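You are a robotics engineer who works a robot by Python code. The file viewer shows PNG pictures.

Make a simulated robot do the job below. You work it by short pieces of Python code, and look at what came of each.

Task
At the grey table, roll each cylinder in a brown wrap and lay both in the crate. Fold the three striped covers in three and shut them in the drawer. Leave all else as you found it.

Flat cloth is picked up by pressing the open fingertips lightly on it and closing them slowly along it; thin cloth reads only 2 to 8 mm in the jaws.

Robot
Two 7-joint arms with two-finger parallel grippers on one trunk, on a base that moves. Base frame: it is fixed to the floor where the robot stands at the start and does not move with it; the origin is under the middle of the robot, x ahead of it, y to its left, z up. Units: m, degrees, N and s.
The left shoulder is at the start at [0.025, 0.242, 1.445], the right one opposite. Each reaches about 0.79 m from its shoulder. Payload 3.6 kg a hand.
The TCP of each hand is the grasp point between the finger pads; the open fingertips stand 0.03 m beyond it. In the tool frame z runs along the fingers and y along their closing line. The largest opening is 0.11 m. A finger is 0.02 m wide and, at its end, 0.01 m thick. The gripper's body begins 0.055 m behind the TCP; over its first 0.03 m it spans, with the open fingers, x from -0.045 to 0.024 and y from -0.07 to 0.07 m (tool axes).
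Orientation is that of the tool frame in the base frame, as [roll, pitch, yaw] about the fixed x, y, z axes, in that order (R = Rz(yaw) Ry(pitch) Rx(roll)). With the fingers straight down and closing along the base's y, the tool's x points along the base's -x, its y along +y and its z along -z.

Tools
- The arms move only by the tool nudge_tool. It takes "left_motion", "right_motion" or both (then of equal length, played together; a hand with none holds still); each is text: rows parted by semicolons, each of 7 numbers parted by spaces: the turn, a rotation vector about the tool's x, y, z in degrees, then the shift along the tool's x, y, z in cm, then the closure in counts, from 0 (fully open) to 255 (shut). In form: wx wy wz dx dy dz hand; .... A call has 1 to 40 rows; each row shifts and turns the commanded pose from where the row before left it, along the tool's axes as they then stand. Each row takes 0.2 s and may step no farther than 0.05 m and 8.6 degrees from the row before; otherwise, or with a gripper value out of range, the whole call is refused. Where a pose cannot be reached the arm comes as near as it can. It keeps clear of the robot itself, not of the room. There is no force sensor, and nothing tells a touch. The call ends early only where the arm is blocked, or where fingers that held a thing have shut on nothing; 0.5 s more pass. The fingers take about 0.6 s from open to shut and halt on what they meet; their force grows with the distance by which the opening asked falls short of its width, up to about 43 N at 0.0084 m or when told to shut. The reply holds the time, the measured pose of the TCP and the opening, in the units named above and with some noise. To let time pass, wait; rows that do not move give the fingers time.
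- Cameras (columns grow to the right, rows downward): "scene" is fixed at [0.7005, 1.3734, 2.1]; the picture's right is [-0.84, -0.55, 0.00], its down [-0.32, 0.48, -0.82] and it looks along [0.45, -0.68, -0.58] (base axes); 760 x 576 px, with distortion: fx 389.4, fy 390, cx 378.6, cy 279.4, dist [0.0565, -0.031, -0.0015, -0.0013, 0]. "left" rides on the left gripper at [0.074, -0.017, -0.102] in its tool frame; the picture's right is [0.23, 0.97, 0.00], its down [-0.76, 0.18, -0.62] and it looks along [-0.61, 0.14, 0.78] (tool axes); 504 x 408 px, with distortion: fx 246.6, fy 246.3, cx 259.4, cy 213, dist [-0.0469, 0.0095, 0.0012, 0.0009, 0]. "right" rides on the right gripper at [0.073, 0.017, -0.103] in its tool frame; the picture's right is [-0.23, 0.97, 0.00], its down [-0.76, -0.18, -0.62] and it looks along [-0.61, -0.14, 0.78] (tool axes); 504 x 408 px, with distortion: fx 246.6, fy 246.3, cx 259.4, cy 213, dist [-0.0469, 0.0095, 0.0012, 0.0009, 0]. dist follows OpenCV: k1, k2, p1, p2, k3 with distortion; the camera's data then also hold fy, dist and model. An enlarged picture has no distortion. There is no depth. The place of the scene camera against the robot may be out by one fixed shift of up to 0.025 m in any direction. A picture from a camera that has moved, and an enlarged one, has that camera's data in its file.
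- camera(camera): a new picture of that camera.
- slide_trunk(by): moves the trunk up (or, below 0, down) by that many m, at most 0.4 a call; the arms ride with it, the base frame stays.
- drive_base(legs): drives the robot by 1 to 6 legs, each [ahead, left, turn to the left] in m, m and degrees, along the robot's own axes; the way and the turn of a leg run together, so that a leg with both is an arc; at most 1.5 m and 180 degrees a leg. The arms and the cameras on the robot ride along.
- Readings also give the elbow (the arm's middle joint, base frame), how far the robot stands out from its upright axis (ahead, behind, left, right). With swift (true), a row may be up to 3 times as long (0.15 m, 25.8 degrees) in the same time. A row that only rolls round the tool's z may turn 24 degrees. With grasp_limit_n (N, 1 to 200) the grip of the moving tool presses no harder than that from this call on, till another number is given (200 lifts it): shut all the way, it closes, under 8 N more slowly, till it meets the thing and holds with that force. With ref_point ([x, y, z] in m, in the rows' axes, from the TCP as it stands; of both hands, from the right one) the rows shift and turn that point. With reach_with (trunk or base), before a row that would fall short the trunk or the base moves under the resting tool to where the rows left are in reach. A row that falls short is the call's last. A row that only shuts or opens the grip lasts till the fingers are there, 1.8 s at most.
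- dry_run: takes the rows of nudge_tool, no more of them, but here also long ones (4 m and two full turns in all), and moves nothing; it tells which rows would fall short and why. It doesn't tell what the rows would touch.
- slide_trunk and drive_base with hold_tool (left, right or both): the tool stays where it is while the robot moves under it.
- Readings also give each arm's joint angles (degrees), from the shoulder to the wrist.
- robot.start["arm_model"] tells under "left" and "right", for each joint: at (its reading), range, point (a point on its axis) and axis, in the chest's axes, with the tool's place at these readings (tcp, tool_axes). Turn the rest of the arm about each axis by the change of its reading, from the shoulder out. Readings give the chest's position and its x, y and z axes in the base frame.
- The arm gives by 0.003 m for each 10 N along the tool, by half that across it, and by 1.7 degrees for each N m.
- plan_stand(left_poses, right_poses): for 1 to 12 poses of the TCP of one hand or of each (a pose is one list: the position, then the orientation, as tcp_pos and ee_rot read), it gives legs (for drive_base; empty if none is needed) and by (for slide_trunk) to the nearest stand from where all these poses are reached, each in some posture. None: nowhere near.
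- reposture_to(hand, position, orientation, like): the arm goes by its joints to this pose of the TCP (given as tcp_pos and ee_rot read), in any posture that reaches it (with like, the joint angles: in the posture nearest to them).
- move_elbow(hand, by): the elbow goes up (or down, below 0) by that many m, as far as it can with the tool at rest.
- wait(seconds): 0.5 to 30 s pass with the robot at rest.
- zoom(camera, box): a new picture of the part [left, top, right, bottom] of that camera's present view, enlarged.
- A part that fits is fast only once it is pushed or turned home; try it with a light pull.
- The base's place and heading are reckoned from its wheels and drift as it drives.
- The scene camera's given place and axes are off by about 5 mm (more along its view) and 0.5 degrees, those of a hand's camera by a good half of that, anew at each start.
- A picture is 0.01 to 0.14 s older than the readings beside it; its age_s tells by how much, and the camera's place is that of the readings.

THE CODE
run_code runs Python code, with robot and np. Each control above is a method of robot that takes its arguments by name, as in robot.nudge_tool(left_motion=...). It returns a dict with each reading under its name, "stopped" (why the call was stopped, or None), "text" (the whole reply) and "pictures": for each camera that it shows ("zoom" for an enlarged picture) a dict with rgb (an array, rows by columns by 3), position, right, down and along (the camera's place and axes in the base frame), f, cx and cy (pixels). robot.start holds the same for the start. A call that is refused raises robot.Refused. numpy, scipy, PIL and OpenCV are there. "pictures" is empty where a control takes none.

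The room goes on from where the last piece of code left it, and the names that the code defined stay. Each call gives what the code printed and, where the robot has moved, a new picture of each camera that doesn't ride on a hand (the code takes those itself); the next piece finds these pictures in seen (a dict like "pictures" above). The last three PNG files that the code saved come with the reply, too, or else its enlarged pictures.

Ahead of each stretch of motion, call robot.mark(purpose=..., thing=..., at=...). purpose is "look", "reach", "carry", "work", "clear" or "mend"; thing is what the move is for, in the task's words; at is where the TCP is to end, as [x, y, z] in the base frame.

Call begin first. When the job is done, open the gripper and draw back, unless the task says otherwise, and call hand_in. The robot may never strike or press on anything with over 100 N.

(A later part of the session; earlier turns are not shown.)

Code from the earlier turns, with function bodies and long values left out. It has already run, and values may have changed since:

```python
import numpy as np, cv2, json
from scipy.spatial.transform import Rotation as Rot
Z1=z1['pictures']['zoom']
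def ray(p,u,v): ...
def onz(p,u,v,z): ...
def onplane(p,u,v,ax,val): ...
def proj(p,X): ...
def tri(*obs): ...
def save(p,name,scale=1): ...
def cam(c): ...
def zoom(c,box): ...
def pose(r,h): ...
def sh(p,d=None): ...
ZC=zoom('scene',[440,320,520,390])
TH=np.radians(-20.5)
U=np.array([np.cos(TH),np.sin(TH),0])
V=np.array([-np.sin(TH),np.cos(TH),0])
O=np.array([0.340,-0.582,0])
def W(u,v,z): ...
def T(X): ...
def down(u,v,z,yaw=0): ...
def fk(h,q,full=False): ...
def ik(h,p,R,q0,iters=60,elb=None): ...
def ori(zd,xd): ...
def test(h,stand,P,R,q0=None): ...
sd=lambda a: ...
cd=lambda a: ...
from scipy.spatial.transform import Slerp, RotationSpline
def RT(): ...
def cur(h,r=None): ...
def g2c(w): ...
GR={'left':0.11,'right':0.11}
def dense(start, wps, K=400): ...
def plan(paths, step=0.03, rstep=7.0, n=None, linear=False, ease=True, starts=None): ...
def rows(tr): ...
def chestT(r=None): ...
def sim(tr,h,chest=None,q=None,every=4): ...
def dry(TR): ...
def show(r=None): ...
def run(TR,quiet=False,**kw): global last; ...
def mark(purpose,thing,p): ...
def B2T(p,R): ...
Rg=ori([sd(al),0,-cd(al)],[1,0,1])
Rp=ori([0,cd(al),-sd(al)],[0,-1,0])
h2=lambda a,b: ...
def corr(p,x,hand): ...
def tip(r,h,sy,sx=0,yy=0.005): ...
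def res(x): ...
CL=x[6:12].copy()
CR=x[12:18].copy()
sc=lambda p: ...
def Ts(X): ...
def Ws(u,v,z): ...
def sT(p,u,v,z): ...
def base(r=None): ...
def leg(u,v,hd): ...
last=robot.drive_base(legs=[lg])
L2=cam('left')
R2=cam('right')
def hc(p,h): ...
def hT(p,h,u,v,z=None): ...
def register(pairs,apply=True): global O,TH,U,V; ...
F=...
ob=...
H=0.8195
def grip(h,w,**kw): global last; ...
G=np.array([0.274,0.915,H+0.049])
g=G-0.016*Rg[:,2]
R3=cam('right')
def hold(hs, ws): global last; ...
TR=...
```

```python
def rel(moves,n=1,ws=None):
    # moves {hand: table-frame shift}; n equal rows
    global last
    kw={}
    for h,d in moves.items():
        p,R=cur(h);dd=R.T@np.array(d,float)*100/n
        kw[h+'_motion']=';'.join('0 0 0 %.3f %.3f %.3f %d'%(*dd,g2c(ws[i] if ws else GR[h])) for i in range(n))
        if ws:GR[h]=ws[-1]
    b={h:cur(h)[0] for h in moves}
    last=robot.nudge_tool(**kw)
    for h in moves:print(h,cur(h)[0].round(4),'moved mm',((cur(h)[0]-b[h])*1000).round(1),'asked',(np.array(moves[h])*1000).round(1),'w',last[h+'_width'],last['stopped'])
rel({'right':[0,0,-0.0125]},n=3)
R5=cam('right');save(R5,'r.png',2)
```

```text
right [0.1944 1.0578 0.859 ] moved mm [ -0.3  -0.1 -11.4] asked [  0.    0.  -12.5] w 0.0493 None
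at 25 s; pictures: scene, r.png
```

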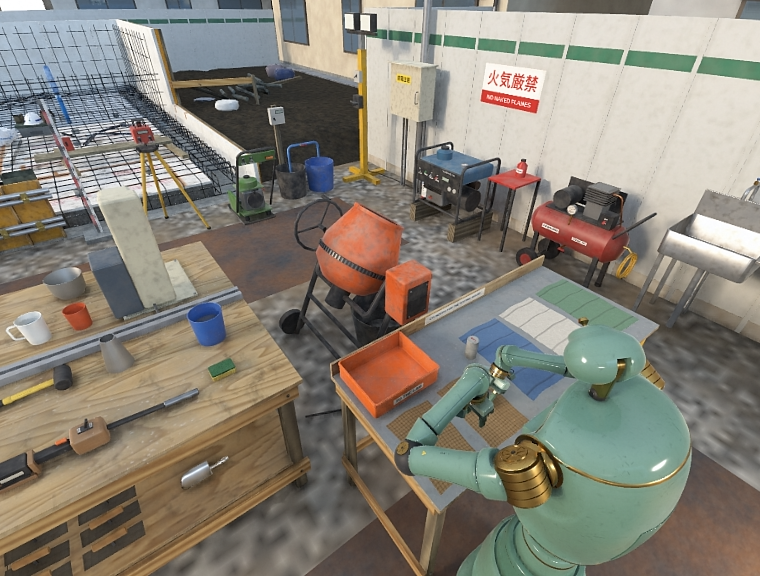

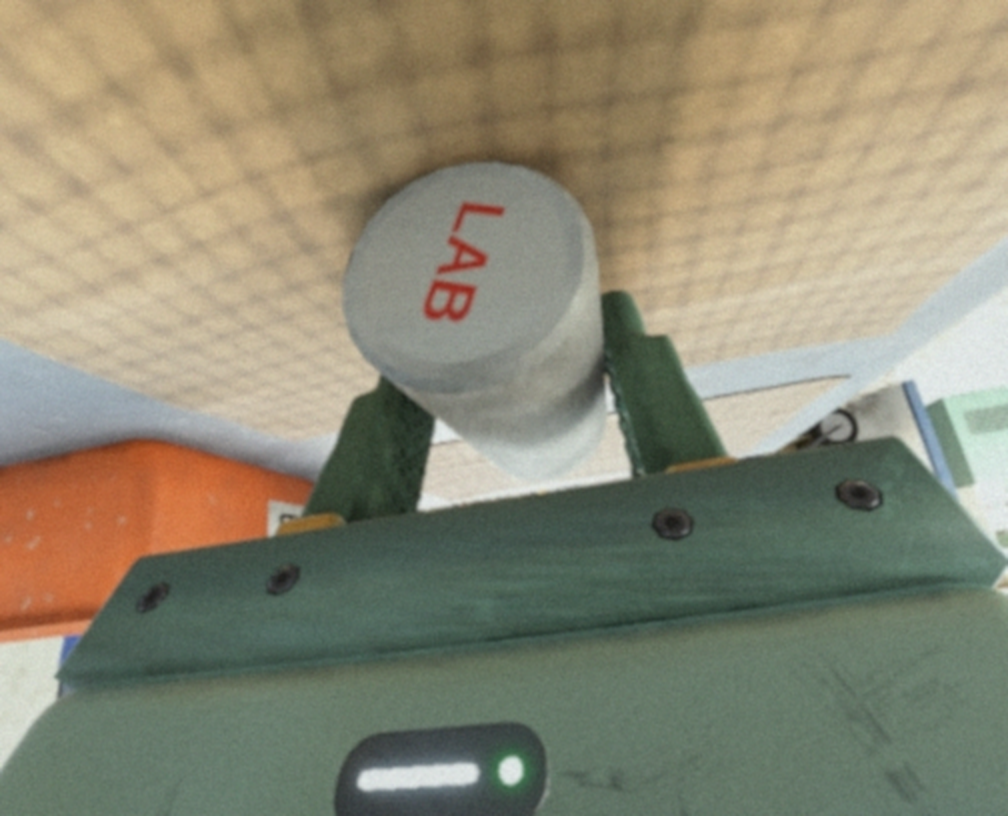

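```python
mark('clear','first cylinder',(0.195,1.04,0.92))
hold('right',[0.046,0.052,0.06,0.072])
R6=cam('right');save(R6,'r.png',2);show()
```

```text
grip [0.0725] None 25.9
left [0.1016 1.2314 1.0006] z [-0.004 -0.175 -0.985] x [ 0.031  0.984 -0.175] w 0.0512 q [57.9, 24.5, -63.3, 127.1, 115.8, -134.4, 48.3] elb [0.075 1.529 1.072]
right [0.1938 1.0579 0.8591] z [-0.     0.574 -0.819] x [ 0.003 -0.819 -0.574] w 0.0725 q [35.9, 37.1, -49.3, 98.4, 96.7, -82.0, -29.3] elb [-0.035  0.772  1.026]
t 25.9 stopped None ["right joints allow a turn about the tool's z of: [200.0, -140.0]"] chest [-0.193  1.188  1.244]
at 26 s; pictures: scene, r.png
```

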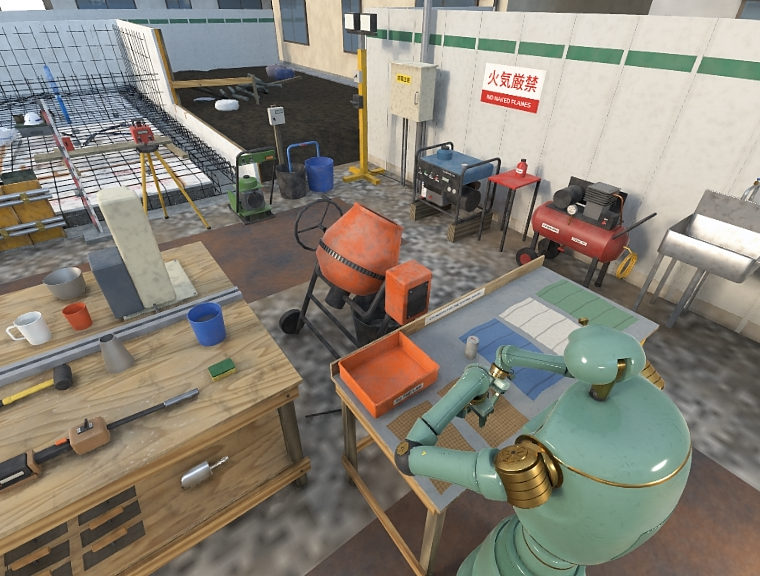

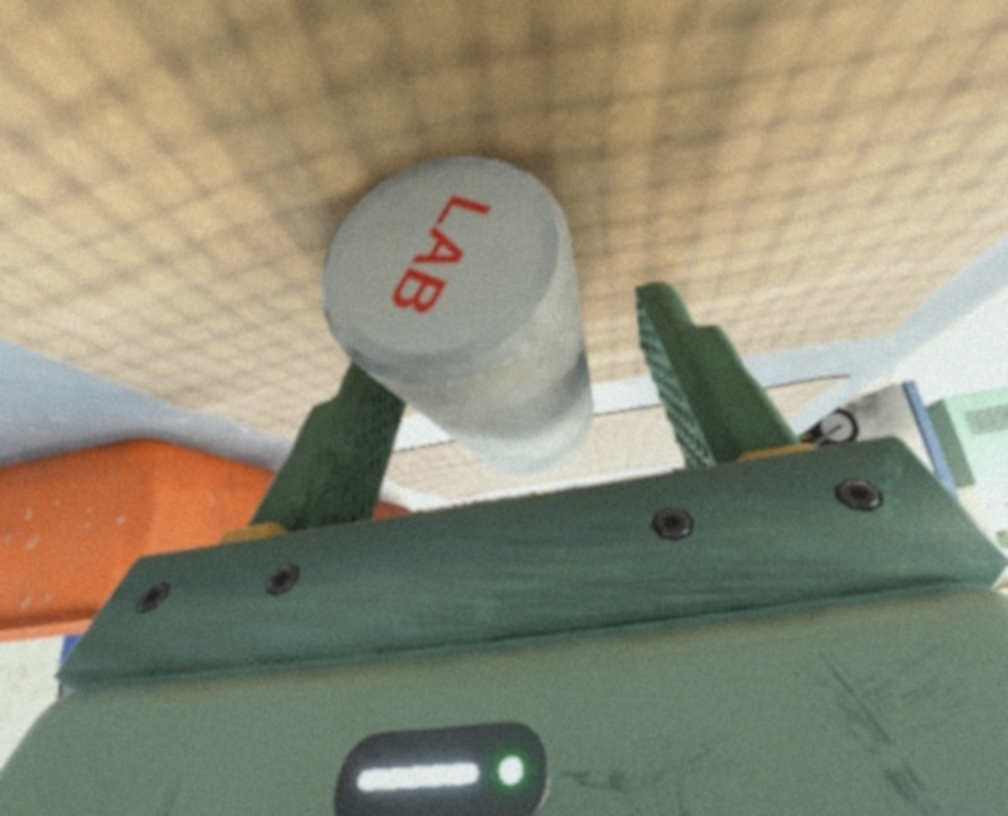

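```python
def RV(h,tilt=0,pitch=0):
    # closing along u, camera outward; tilt = lean outward, pitch = fingers pointing forward
    sg=1 if h=='left' else -1
    R=ori([0,-sg*sd(tilt),-cd(tilt)],[0,sg,0])
    return Rot.from_rotvec([0,-np.radians(pitch),0]).as_matrix()@R
pr,rr=cur('right');pl,rl=cur('left')
tl=np.array([0.058,1.152,H+0.03+0.035]);tr_=np.array([0.055,0.991,H+0.03+0.035])
TR=plan({'right':[(pr+[0,-0.022,0.06],RV('right',30),0.072),(tr_+[0.04,0,0.035],RV('right',10),0.05),(tr_,RV('right',0),0.042)],
         'left':[(pl+[-0.01,-0.01,-0.02],RV('left',8),0.05),(tl+[0.01,0.015,0.035],RV('left',3),0.045),(tl,RV('left',0),0.042)]},step=0.025)
for h in TR:sim(TR[h],h)
dry(TR)
```

```text
right 0 [0.194 1.058 0.859] [ 36.  37. -49.  98.  97. -82. -30.] 0.0 0.0 elb [-0.03  0.77  1.03]
  right 4 [0.193 1.033 0.919] [ 45.  44. -53. 107. 102. -90. -16.] 0.0 0.0 elb [-0.02  0.74  1.07]
  right 8 [0.111 0.993 0.919] [ 48.  55. -64. 127.  96. -98.   3.] 0.0 0.0 elb [-0.04  0.7   1.1 ]
  right 12 [0.055 0.991 0.885] [  51.   52.  -80.  133.   88. -109.   23.] 0.0 0.0 elb [-0.03  0.71  1.09]
  left 0 [0.102 1.231 1.001] [  63.   26.  -68.  127.  113. -126.   45.] 0.0 0.0 elb [0.09 1.54 1.09]
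  left 4 [0.09  1.219 0.977] [  73.   26.  -84.  126.  106. -111.   45.] 0.0 0.0 elb [0.11 1.53 1.13]
  left 8 [0.071 1.174 0.93 ] [  74.   14.  -95.  117.   99. -106.   49.] 0.0 0.0 elb [0.12 1.47 1.13]
  left 12 [0.058 1.152 0.885] [  70.    8.  -99.  109.   95. -105.   49.] 0.0 0.0 elb [0.11 1.43 1.1 ]
DRY every row is in reach
at 26 s; pictures: scene
```

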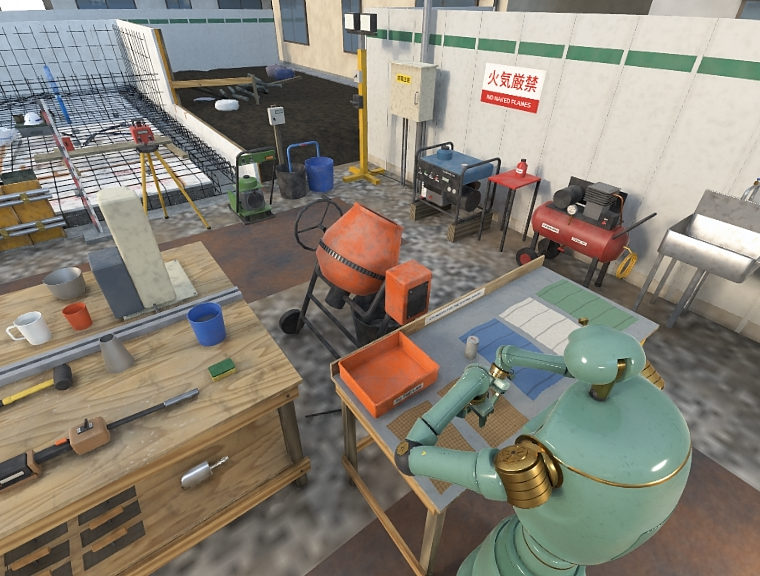

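```python
mark('reach','brown wrap',(0.056,1.07,0.85))
run(TR)
def both(scale=1.5,name='lr.png'):
    global Lp,Rq
    Lp=cam('left');Rq=cam('right')
    save(Lp,'l.png',2);save(Rq,'r.png',2)
both();save(zoom('scene',[400,320,580,470]),'z.png')
```

```text
right err mm [-0.5 -0.6  1. ] deg [ 0.1 -0.  -0.1]
left err mm [ 0.1  0.3 -0.2] deg [-0.1 -0.2  0.2]
left [0.0581 1.1523 0.8843] z [ 0.003 -0.002 -1.   ] x [-0.003  1.    -0.002] w 0.0418 q [47.2, 7.2, -78.3, 109.7, 95.0, -136.0, 52.7] elb [0.044 1.434 1.011]
right [0.0545 0.9904 0.8855] z [ 0.     0.002 -1.   ] x [-0.002 -1.    -0.002] w 0.0415 q [42.4, 50.6, -70.3, 133.8, 89.1, -115.7, 22.9] elb [-0.046  0.719  1.072]
t 28.7 stopped None ["left joints allow a turn about the tool's z of: [230.0, -120.0]", "right joints allow a turn about the tool's z of: [150.0, -190.0]"] chest [-0.193  1.188  1.244]
at 29 s; pictures: scene, l.png, r.png, z.png
```

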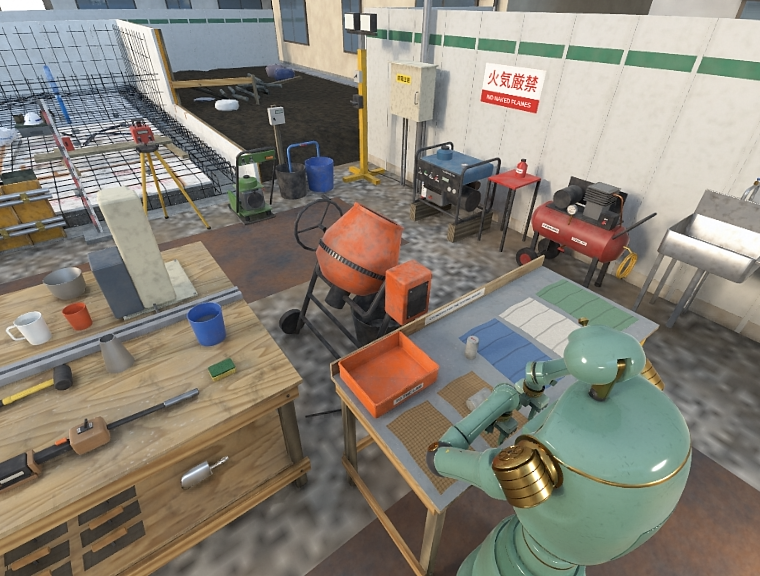

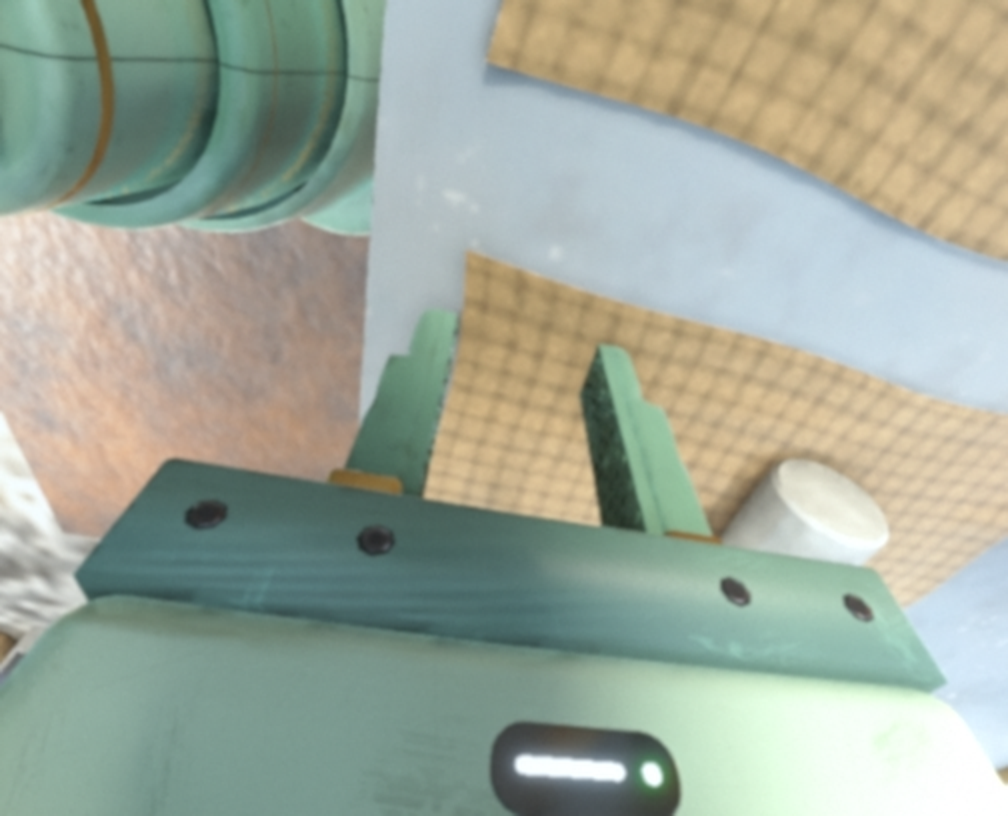

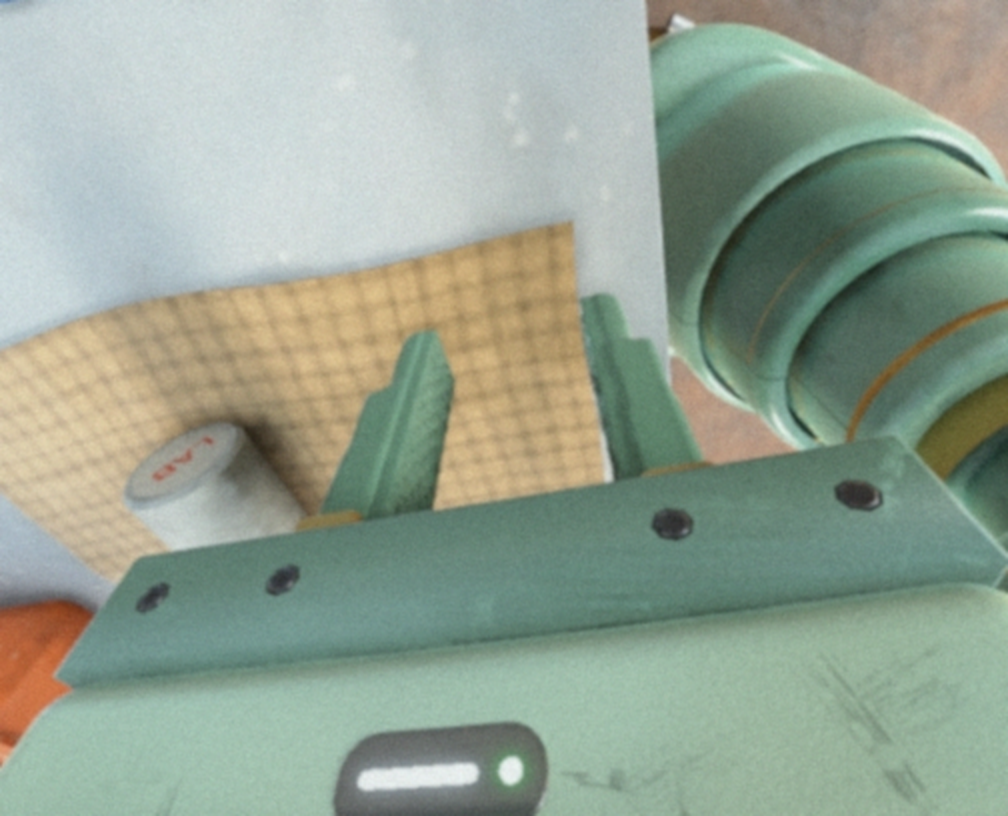

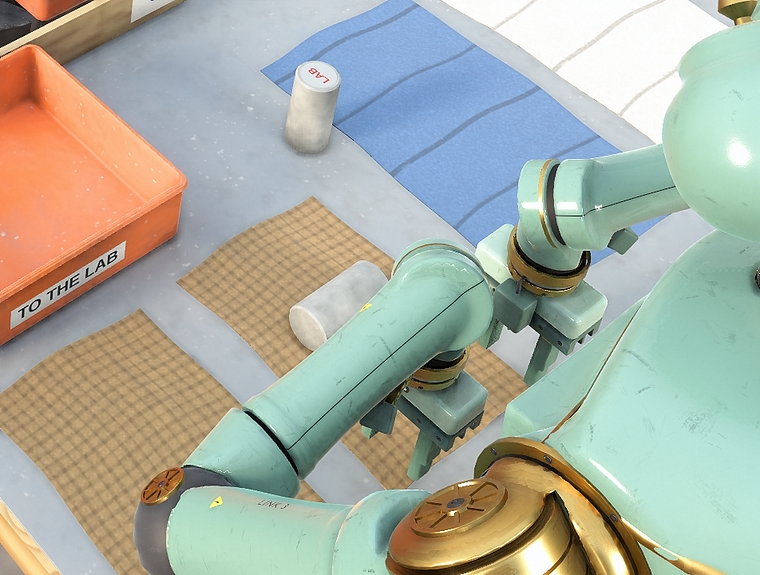

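```python
Hc=H+0.001
def hp(p,h,u,v,ax,val):
    o,d=ray(hc(p,h),u,v);o=T(o);d=RT().T@d;return o+d*(val-o[ax])/d[ax]
print([hT(Lp,'l',*h2(*a),Hc) for a in[(468,251),(455,360),(428,490),(487,64)]],[hT(Rq,'r',*h2(*a),Hc) for a in[(574,221),(588,360),(607,478)]])
print('edge',hT(Lp,'l',*h2(384,20)),hT(Lp,'l',*h2(362,400)),hT(Rq,'r',*h2(645,10)),hT(Rq,'r',*h2(667,340)))
print('cyl ends',hT(Lp,'l',*h2(831,505),H+0.026),hT(Rq,'r',*h2(176,463),H+0.026))
```

```text
[array([0.0315, 1.1726, 0.8205]), array([0.0337, 1.1302, 0.8205]), array([0.032 , 1.057 , 0.8205]), array([0.0276, 1.2243, 0.8205])] [array([0.0309, 0.9714, 0.8205]), array([0.0343, 1.0252, 0.8205]), array([0.035 , 1.0919, 0.8205])]
edge [-0.0006  1.2278  0.8195] [-0.0006  1.102   0.8195] [0.0031 0.9214 0.8195] [0.0032 1.0239 0.8195]
cyl ends [0.1955 1.1137 0.8455] [0.2027 1.0182 0.8455]
at 29 s; pictures: none, as the robot has not moved
```

```python
pl,_=cur('left');pr,_=cur('right')
mark('reach','brown wrap',(0.063,1.07,0.849))
rel({'left':np.array([0.063,1.152,0.8485])-pl,'right':np.array([0.063,0.992,0.8485])-pr},n=4)
```

```text
left [0.062  1.1512 0.8541] moved mm [  3.9  -1.1 -30.2] asked [  4.9  -0.3 -35.8] w 0.0418 None
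right [0.0625 0.9925 0.8507] moved mm [  8.    2.1 -34.8] asked [  8.5   1.6 -37. ] w 0.0415 None
at 30 s; pictures: scene
```

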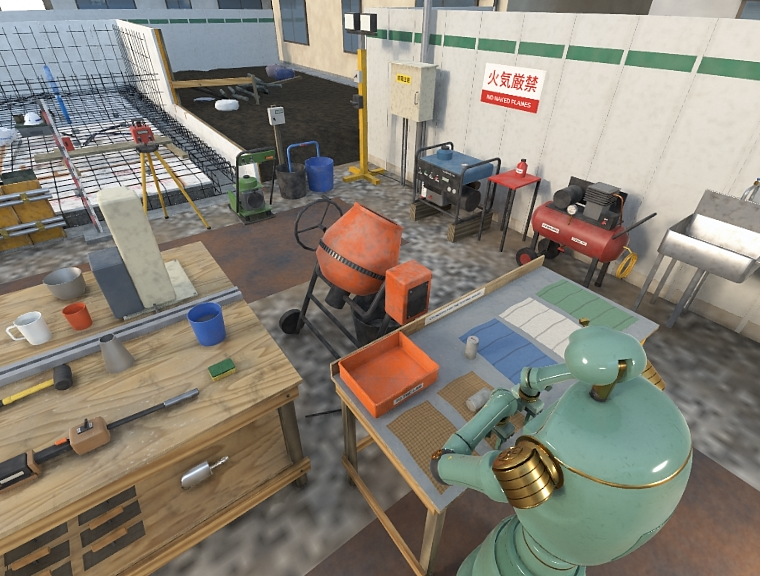

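```python
mark('work','brown wrap',(0.081,1.07,0.852))
rel({'left':[0,0,0.0036],'right':[0,0,0]},n=1)
both();show()
```

```text
left [0.0622 1.1509 0.8542] moved mm [ 0.2 -0.2  0.1] asked [0.  0.  3.6] w 0.0418 None
right [0.0626 0.9925 0.8506] moved mm [ 0.1 -0.1 -0.1] asked [0 0 0] w 0.0415 None
left [0.0622 1.1509 0.8542] z [ 0.005  0.    -1.   ] x [-0.003  1.     0.   ] w 0.0418 q [43.1, 7.0, -77.6, 105.2, 86.4, -130.8, 44.5] elb [0.027 1.435 0.997]
right [0.0626 0.9925 0.8506] z [-0.002 -0.    -1.   ] x [ 0. -1.  0.] w 0.0415 q [38.8, 48.4, -70.4, 127.4, 82.4, -110.6, 16.5] elb [-0.052  0.727  1.057]
t 30.4 stopped None ["left joints allow a turn about the tool's z of: [210.0, -130.0]", "right joints allow a turn about the tool's z of: [160.0, -190.0]"] chest [-0.193  1.188  1.244]
at 30 s; pictures: scene, l.png, r.png
```

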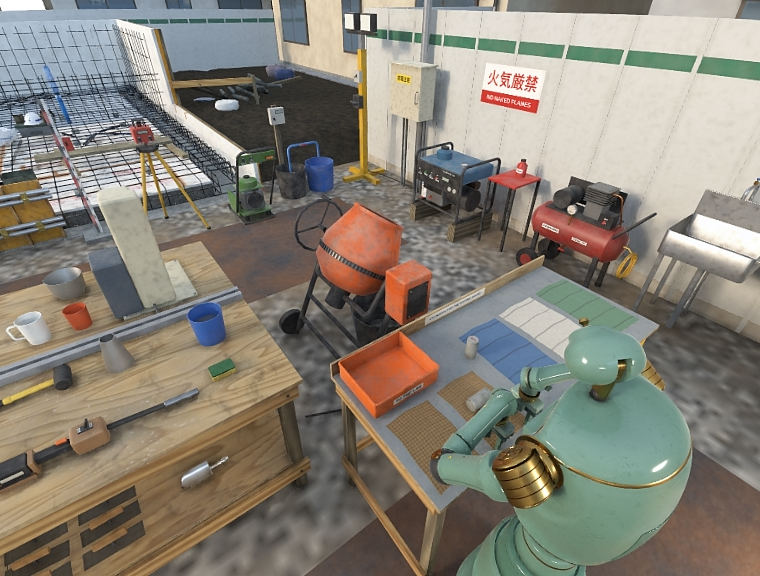

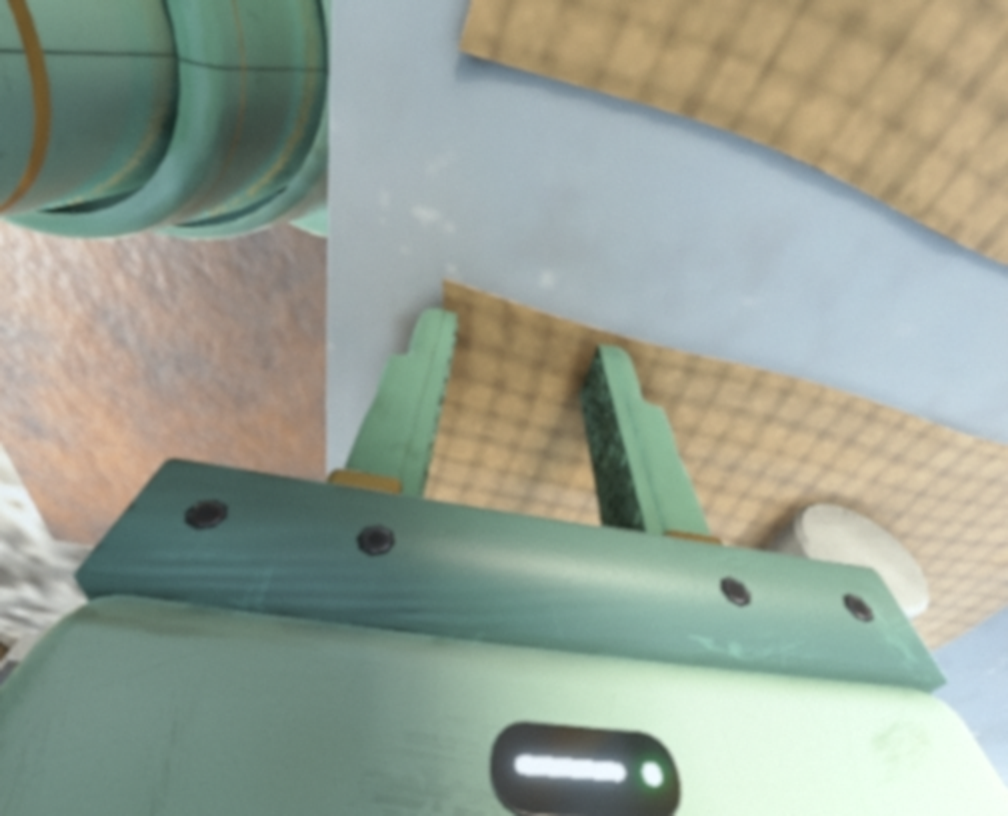

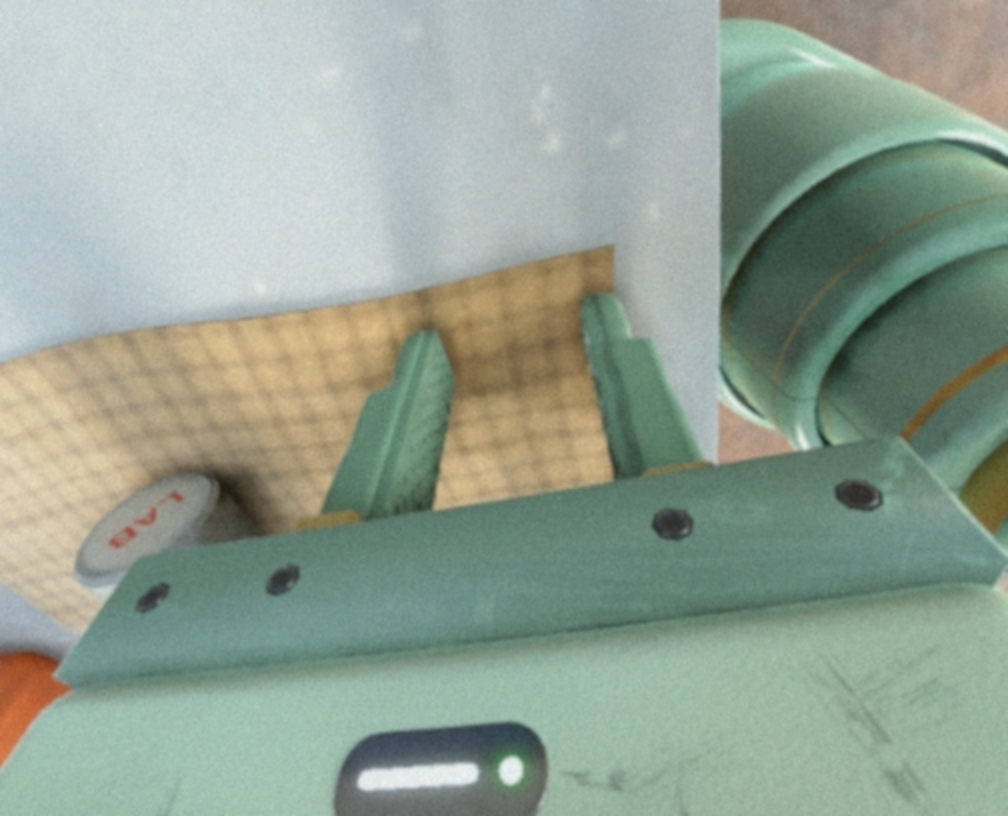

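```python
def pinch(hs,w0,du,n=7):
    global last
    ws=list(np.linspace(w0,0,n+1)[1:]);kw={}
    for h in hs:
        p,R=cur(h);dd=R.T@np.array(du[h] if isinstance(du,dict) else du,float)*100/n
        kw[h+'_motion']=';'.join('0 0 0 %.3f %.3f %.3f %d'%(*dd,g2c(w)) for w in ws)+';0 0 0 0 0 0 255'
        GR[h]=0
    last=robot.nudge_tool(**kw);show()
pinch(['left','right'],0.042,[0.018,0,0],n=8)
both()
```

```text
left [0.0795 1.1514 0.8542] z [ 0.002 -0.002 -1.   ] x [-0.002  1.    -0.002] w 0.0074 q [43.2, 6.7, -75.2, 102.5, 86.0, -130.3, 40.7] elb [0.029 1.433 0.998]
right [0.0798 0.993  0.8505] z [-0.005 -0.    -1.   ] x [ 0.005 -1.     0.   ] w 0.0074 q [40.5, 47.2, -69.8, 124.2, 84.0, -110.4, 14.1] elb [-0.044  0.732  1.057]
t 32.4 stopped None ["left joints allow a turn about the tool's z of: [210.0, -140.0]", "right joints allow a turn about the tool's z of: [160.0, -180.0]"] chest [-0.194  1.188  1.244]
at 32 s; pictures: scene, l.png, r.png
```

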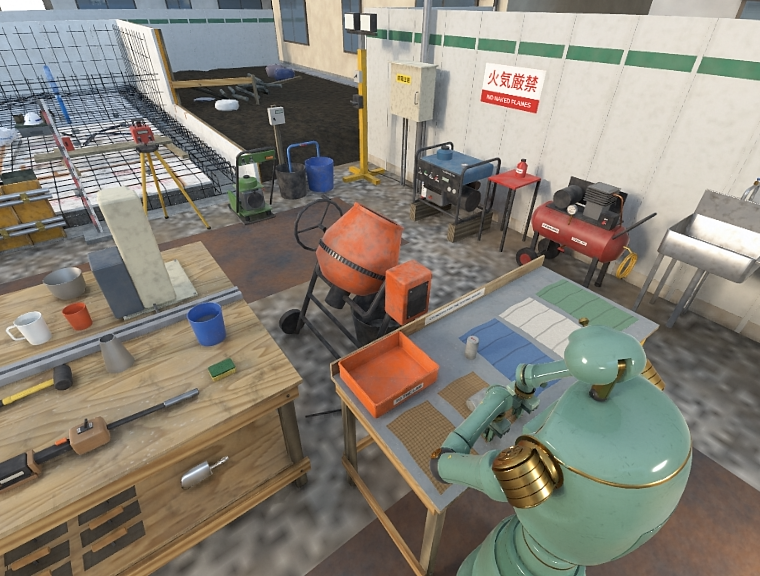

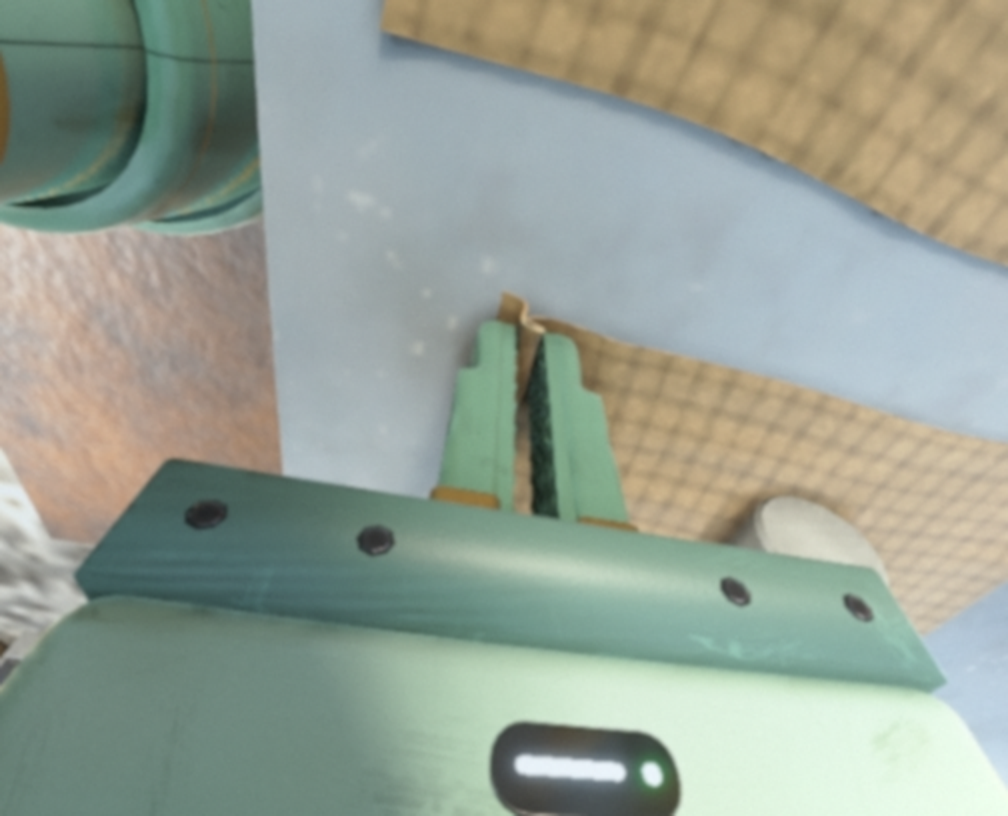

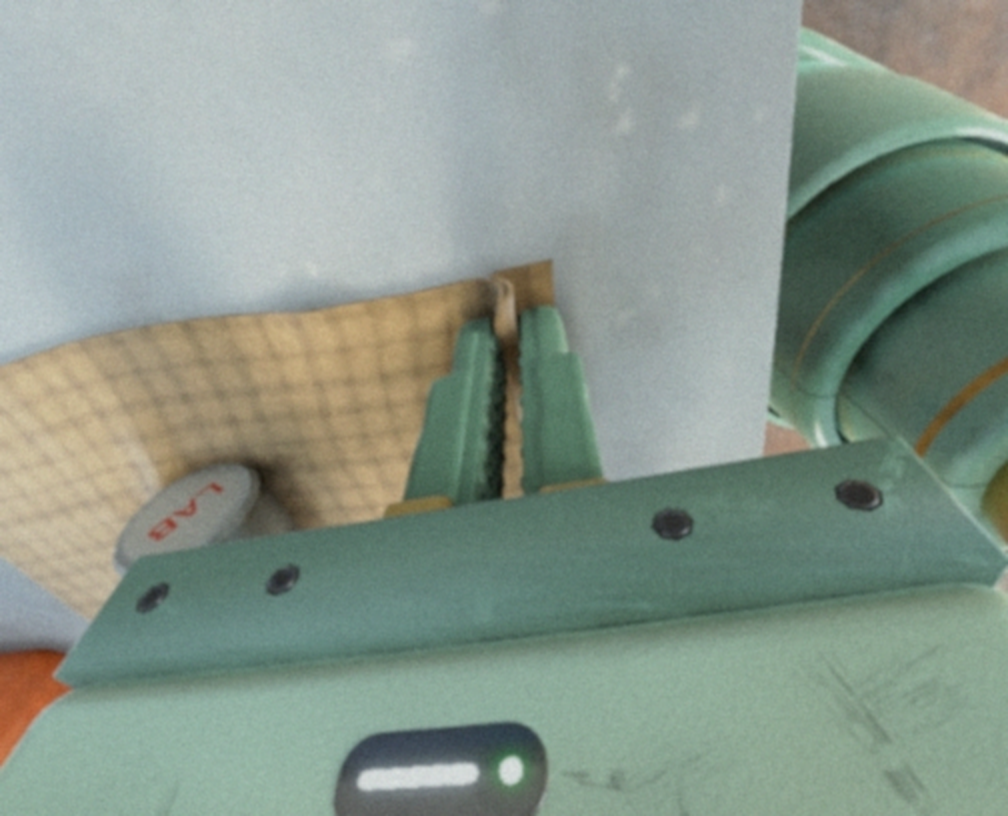

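```python
ZC_={'left':0.8541,'right':0.8506}   # TCP height with the tips on one layer of cloth
def tipz(h,zz): return ZC_[h]-0.002+zz
def arc(pts,vv,R=None,w=0):
    return {h:[([p[0]+(p[2][h] if len(p)>2 else 0),vv[h],tipz(h,p[1])],RV(h) if R is None else R[h],w) for p in pts] for h in vv}
vv={'left':1.151,'right':0.993}
st={h:(cur(h)[0]-[0,0,0.002],cur(h)[1],0) for h in vv}
TR=plan(arc([(0.086,0.028),(0.101,0.055),(0.133,0.087),(0.171,0.098),(0.203,0.090)],vv),step=0.018,starts=st)
dry(TR)
mark('work','brown wrap',(0.226,1.07,0.905))
run(TR);both();save(zoom('scene',[420,330,540,440]),'z.png')
```

```text
DRY every row is in reach
left err mm [ 1.3 -0.3 -0.6] deg [ 0.2 -0.  -0.1]
right err mm [ 0.9 -1.5  0.1] deg [-0.  -0.3 -0.3]
left [0.2043 1.1507 0.9415] z [ 0.     0.003 -1.   ] x [0.002 1.    0.003] w 0.0068 q [58.6, 1.9, -63.7, 86.3, 101.0, -137.2, 32.2] elb [0.089 1.407 1.065]
right [0.2039 0.9915 0.9387] z [ 0.005 -0.    -1.   ] x [-0.005 -1.     0.   ] w 0.0071 q [59.6, 40.0, -64.9, 107.8, 105.4, -120.9, 10.2] elb [0.03  0.761 1.102]
t 35.4 stopped None ["left joints allow a turn about the tool's z of: [210.0, -140.0]", "right joints allow a turn about the tool's z of: [160.0, -200.0]"] chest [-0.193  1.188  1.245]
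at 35 s; pictures: scene, l.png, r.png, z.png
```

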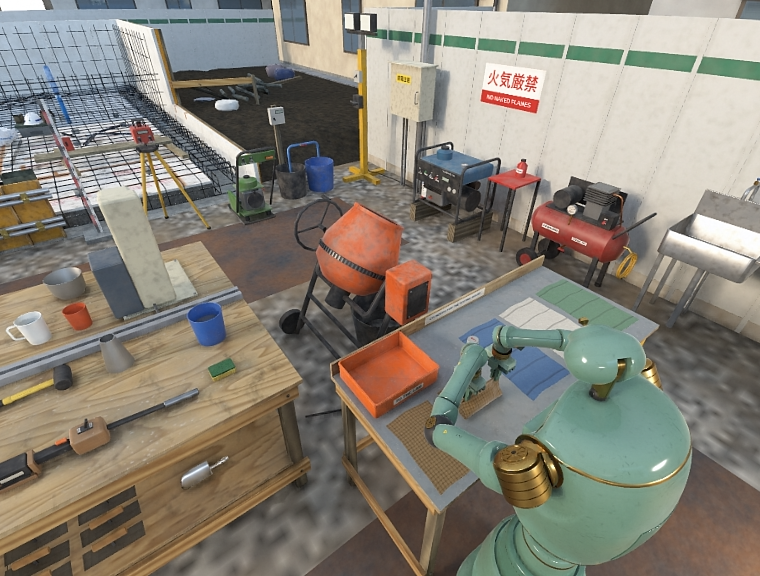

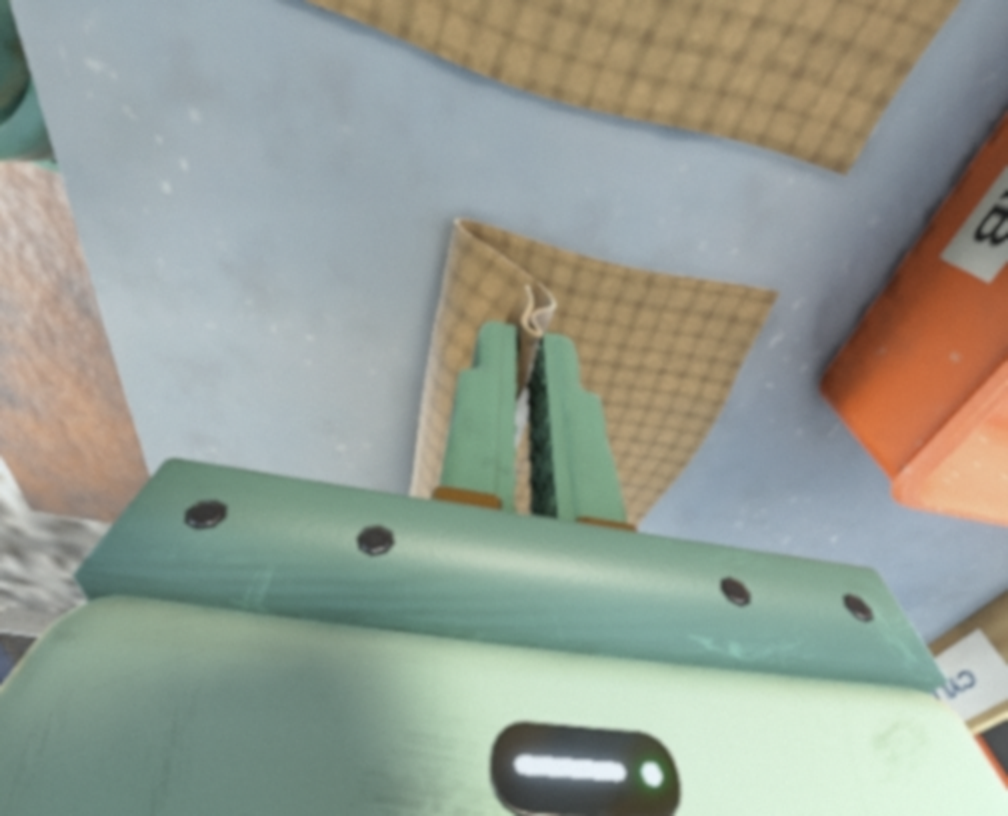

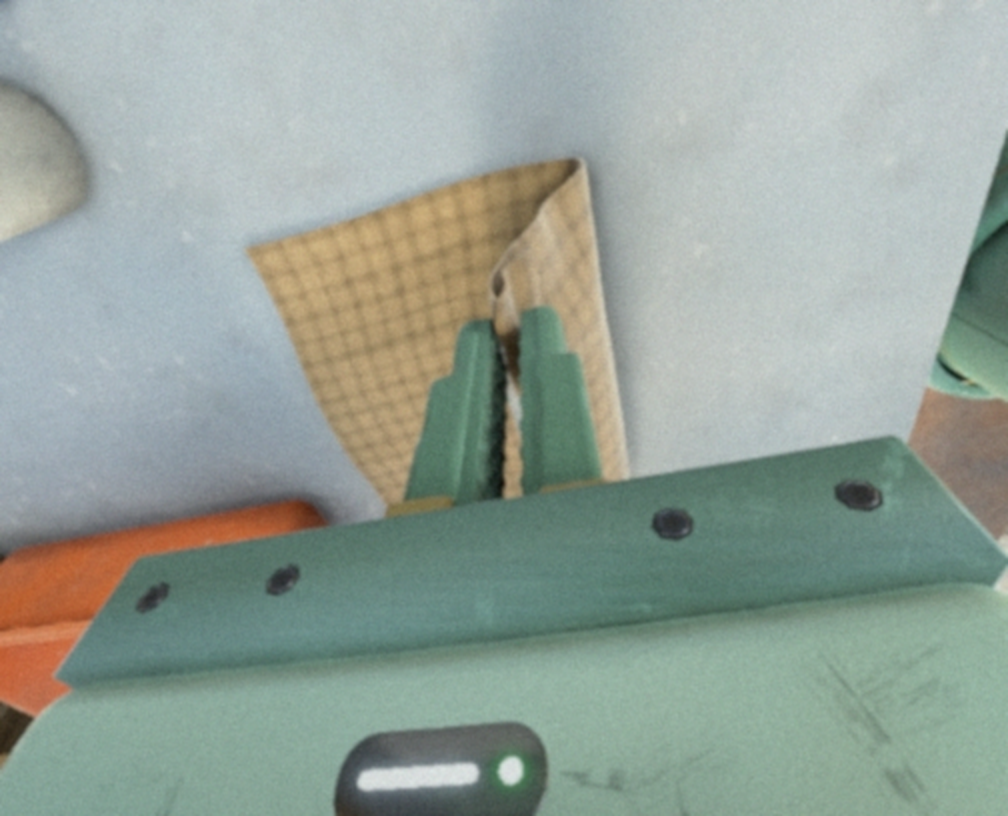

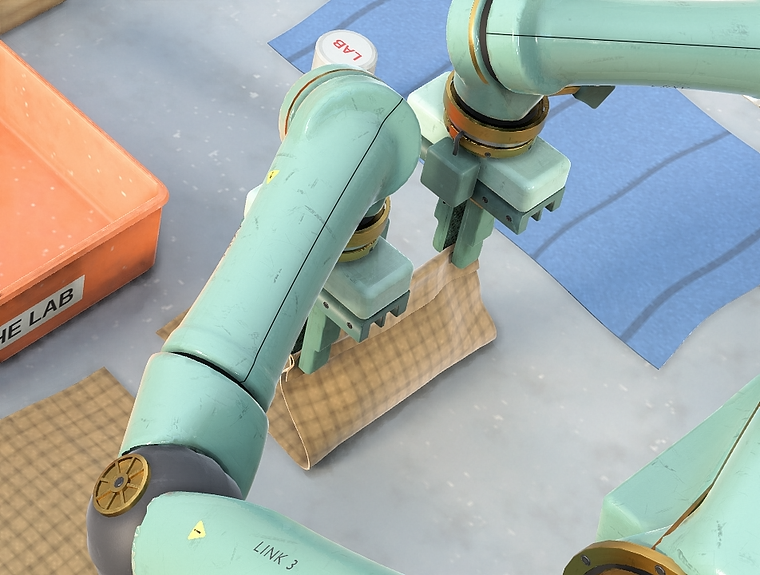

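```python
TR=plan(arc([(0.222,0.073),(0.232,0.052),(0.233,0.040)],vv),step=0.015)
run(TR);both();save(zoom('scene',[420,330,540,440]),'z.png')
```

```text
left err mm [-0.7  0.5  0.4] deg [-0.3  0.2 -0. ]
right err mm [-0.2  0.8  0.3] deg [ 0.  -0.1  0.2]
left [0.2323 1.1515 0.8925] z [-0.003 -0.005 -1.   ] x [-0.     1.    -0.005] w 0.0068 q [54.6, -0.8, -60.5, 75.0, 86.4, -126.1, 15.4] elb [0.076 1.393 1.048]
right [0.2328 0.9938 0.8889] z [ 0.002  0.    -1.   ] x [ 0.003 -1.    -0.   ] w 0.0071 q [54.5, 34.3, -62.3, 96.1, 95.7, -115.8, -1.0] elb [0.03  0.786 1.073]
t 37.2 stopped None ["left joints allow a turn about the tool's z of: [180.0, -160.0]", "right joints allow a turn about the tool's z of: [170.0, -170.0]"] chest [-0.193  1.188  1.244]
at 37 s; pictures: scene, l.png, r.png, z.png
```

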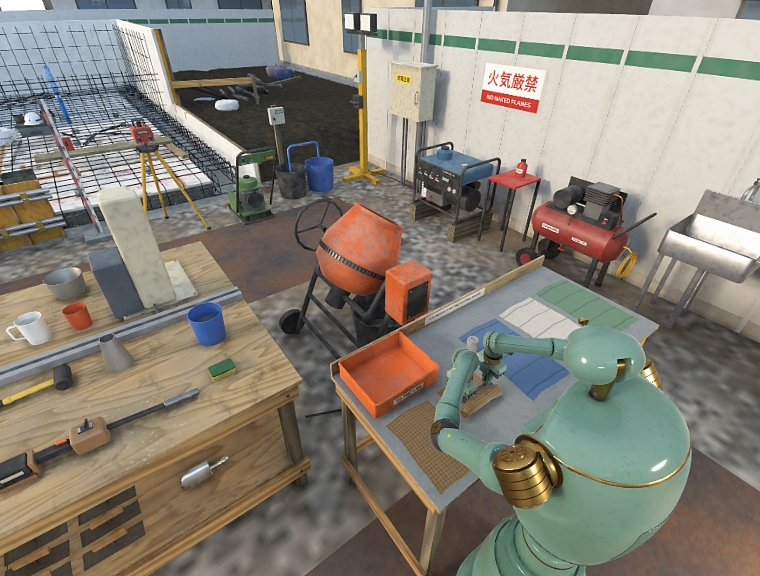

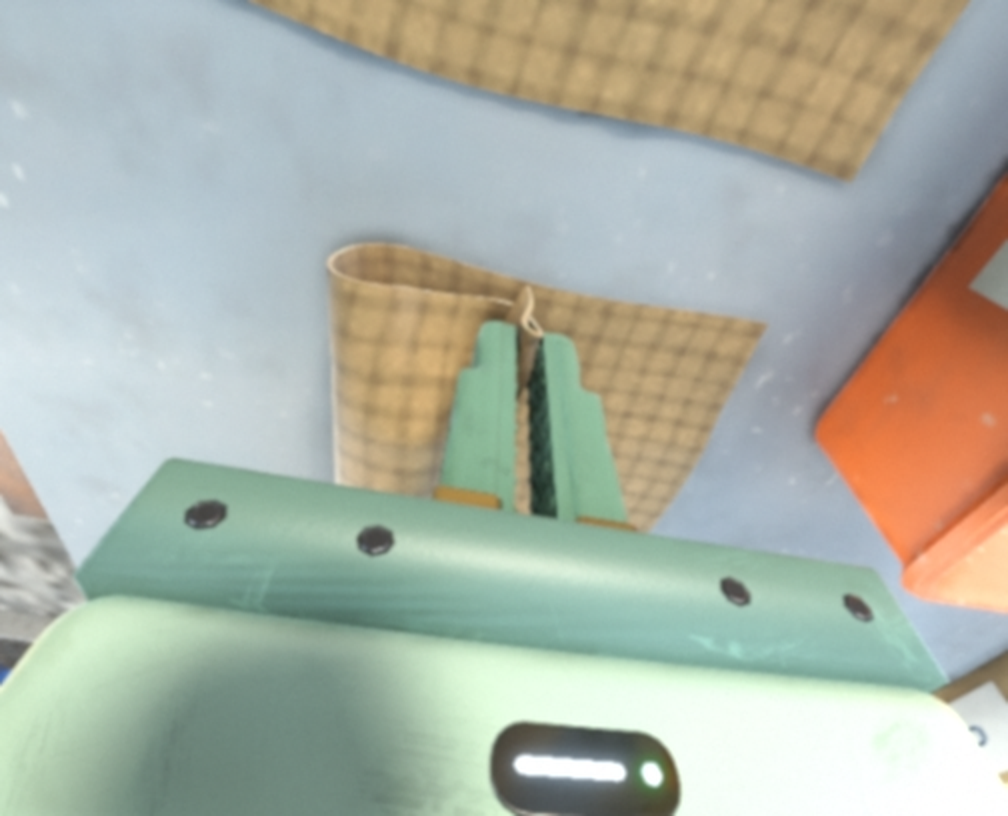

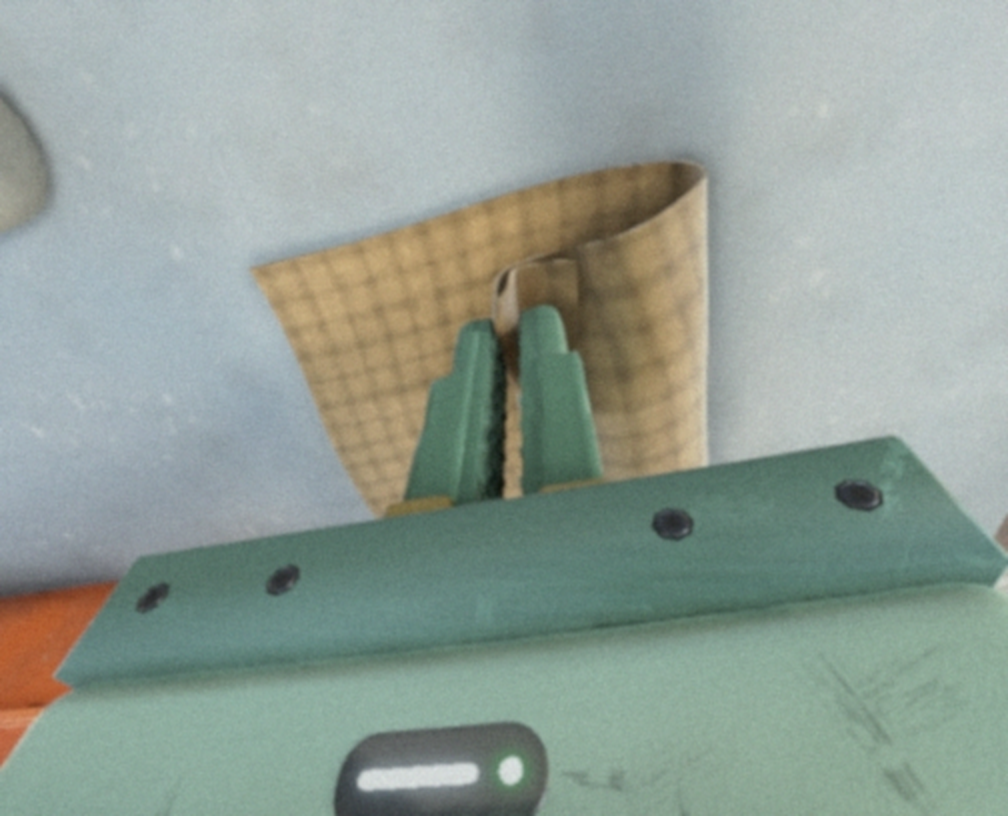

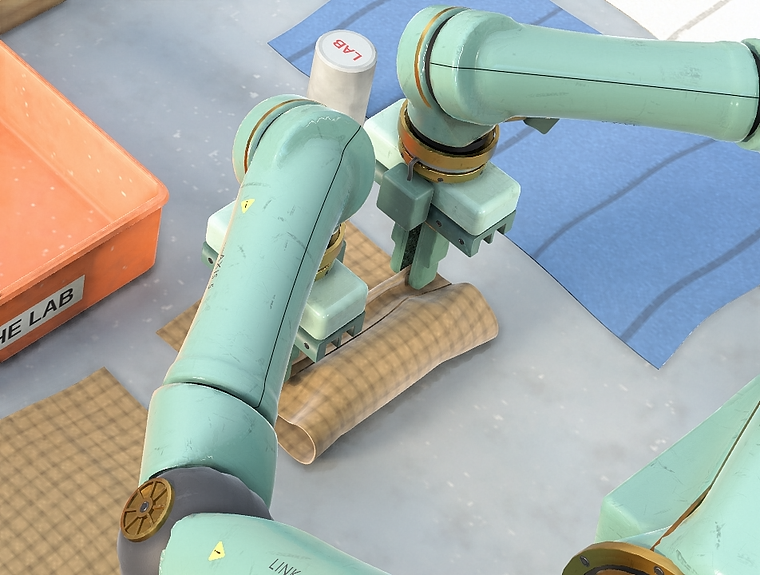

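```python
mark('clear','brown wrap',(0.255,1.07,0.89))
rel({'left':[0.019,0,0],'right':[0.019,0,0]},n=4,ws=[0.014,0.024,0.034,0.044])
both();save(zoom('scene',[420,330,540,440]),'z.png')
```

```text
left [0.2519 1.1507 0.8922] moved mm [19.6 -0.8 -0.3] asked [19.  0.  0.] w 0.0437 None
right [0.2521 0.9933 0.888 ] moved mm [19.2 -0.5 -0.9] asked [19.  0.  0.] w 0.044 None
at 38 s; pictures: scene, l.png, r.png, z.png
```

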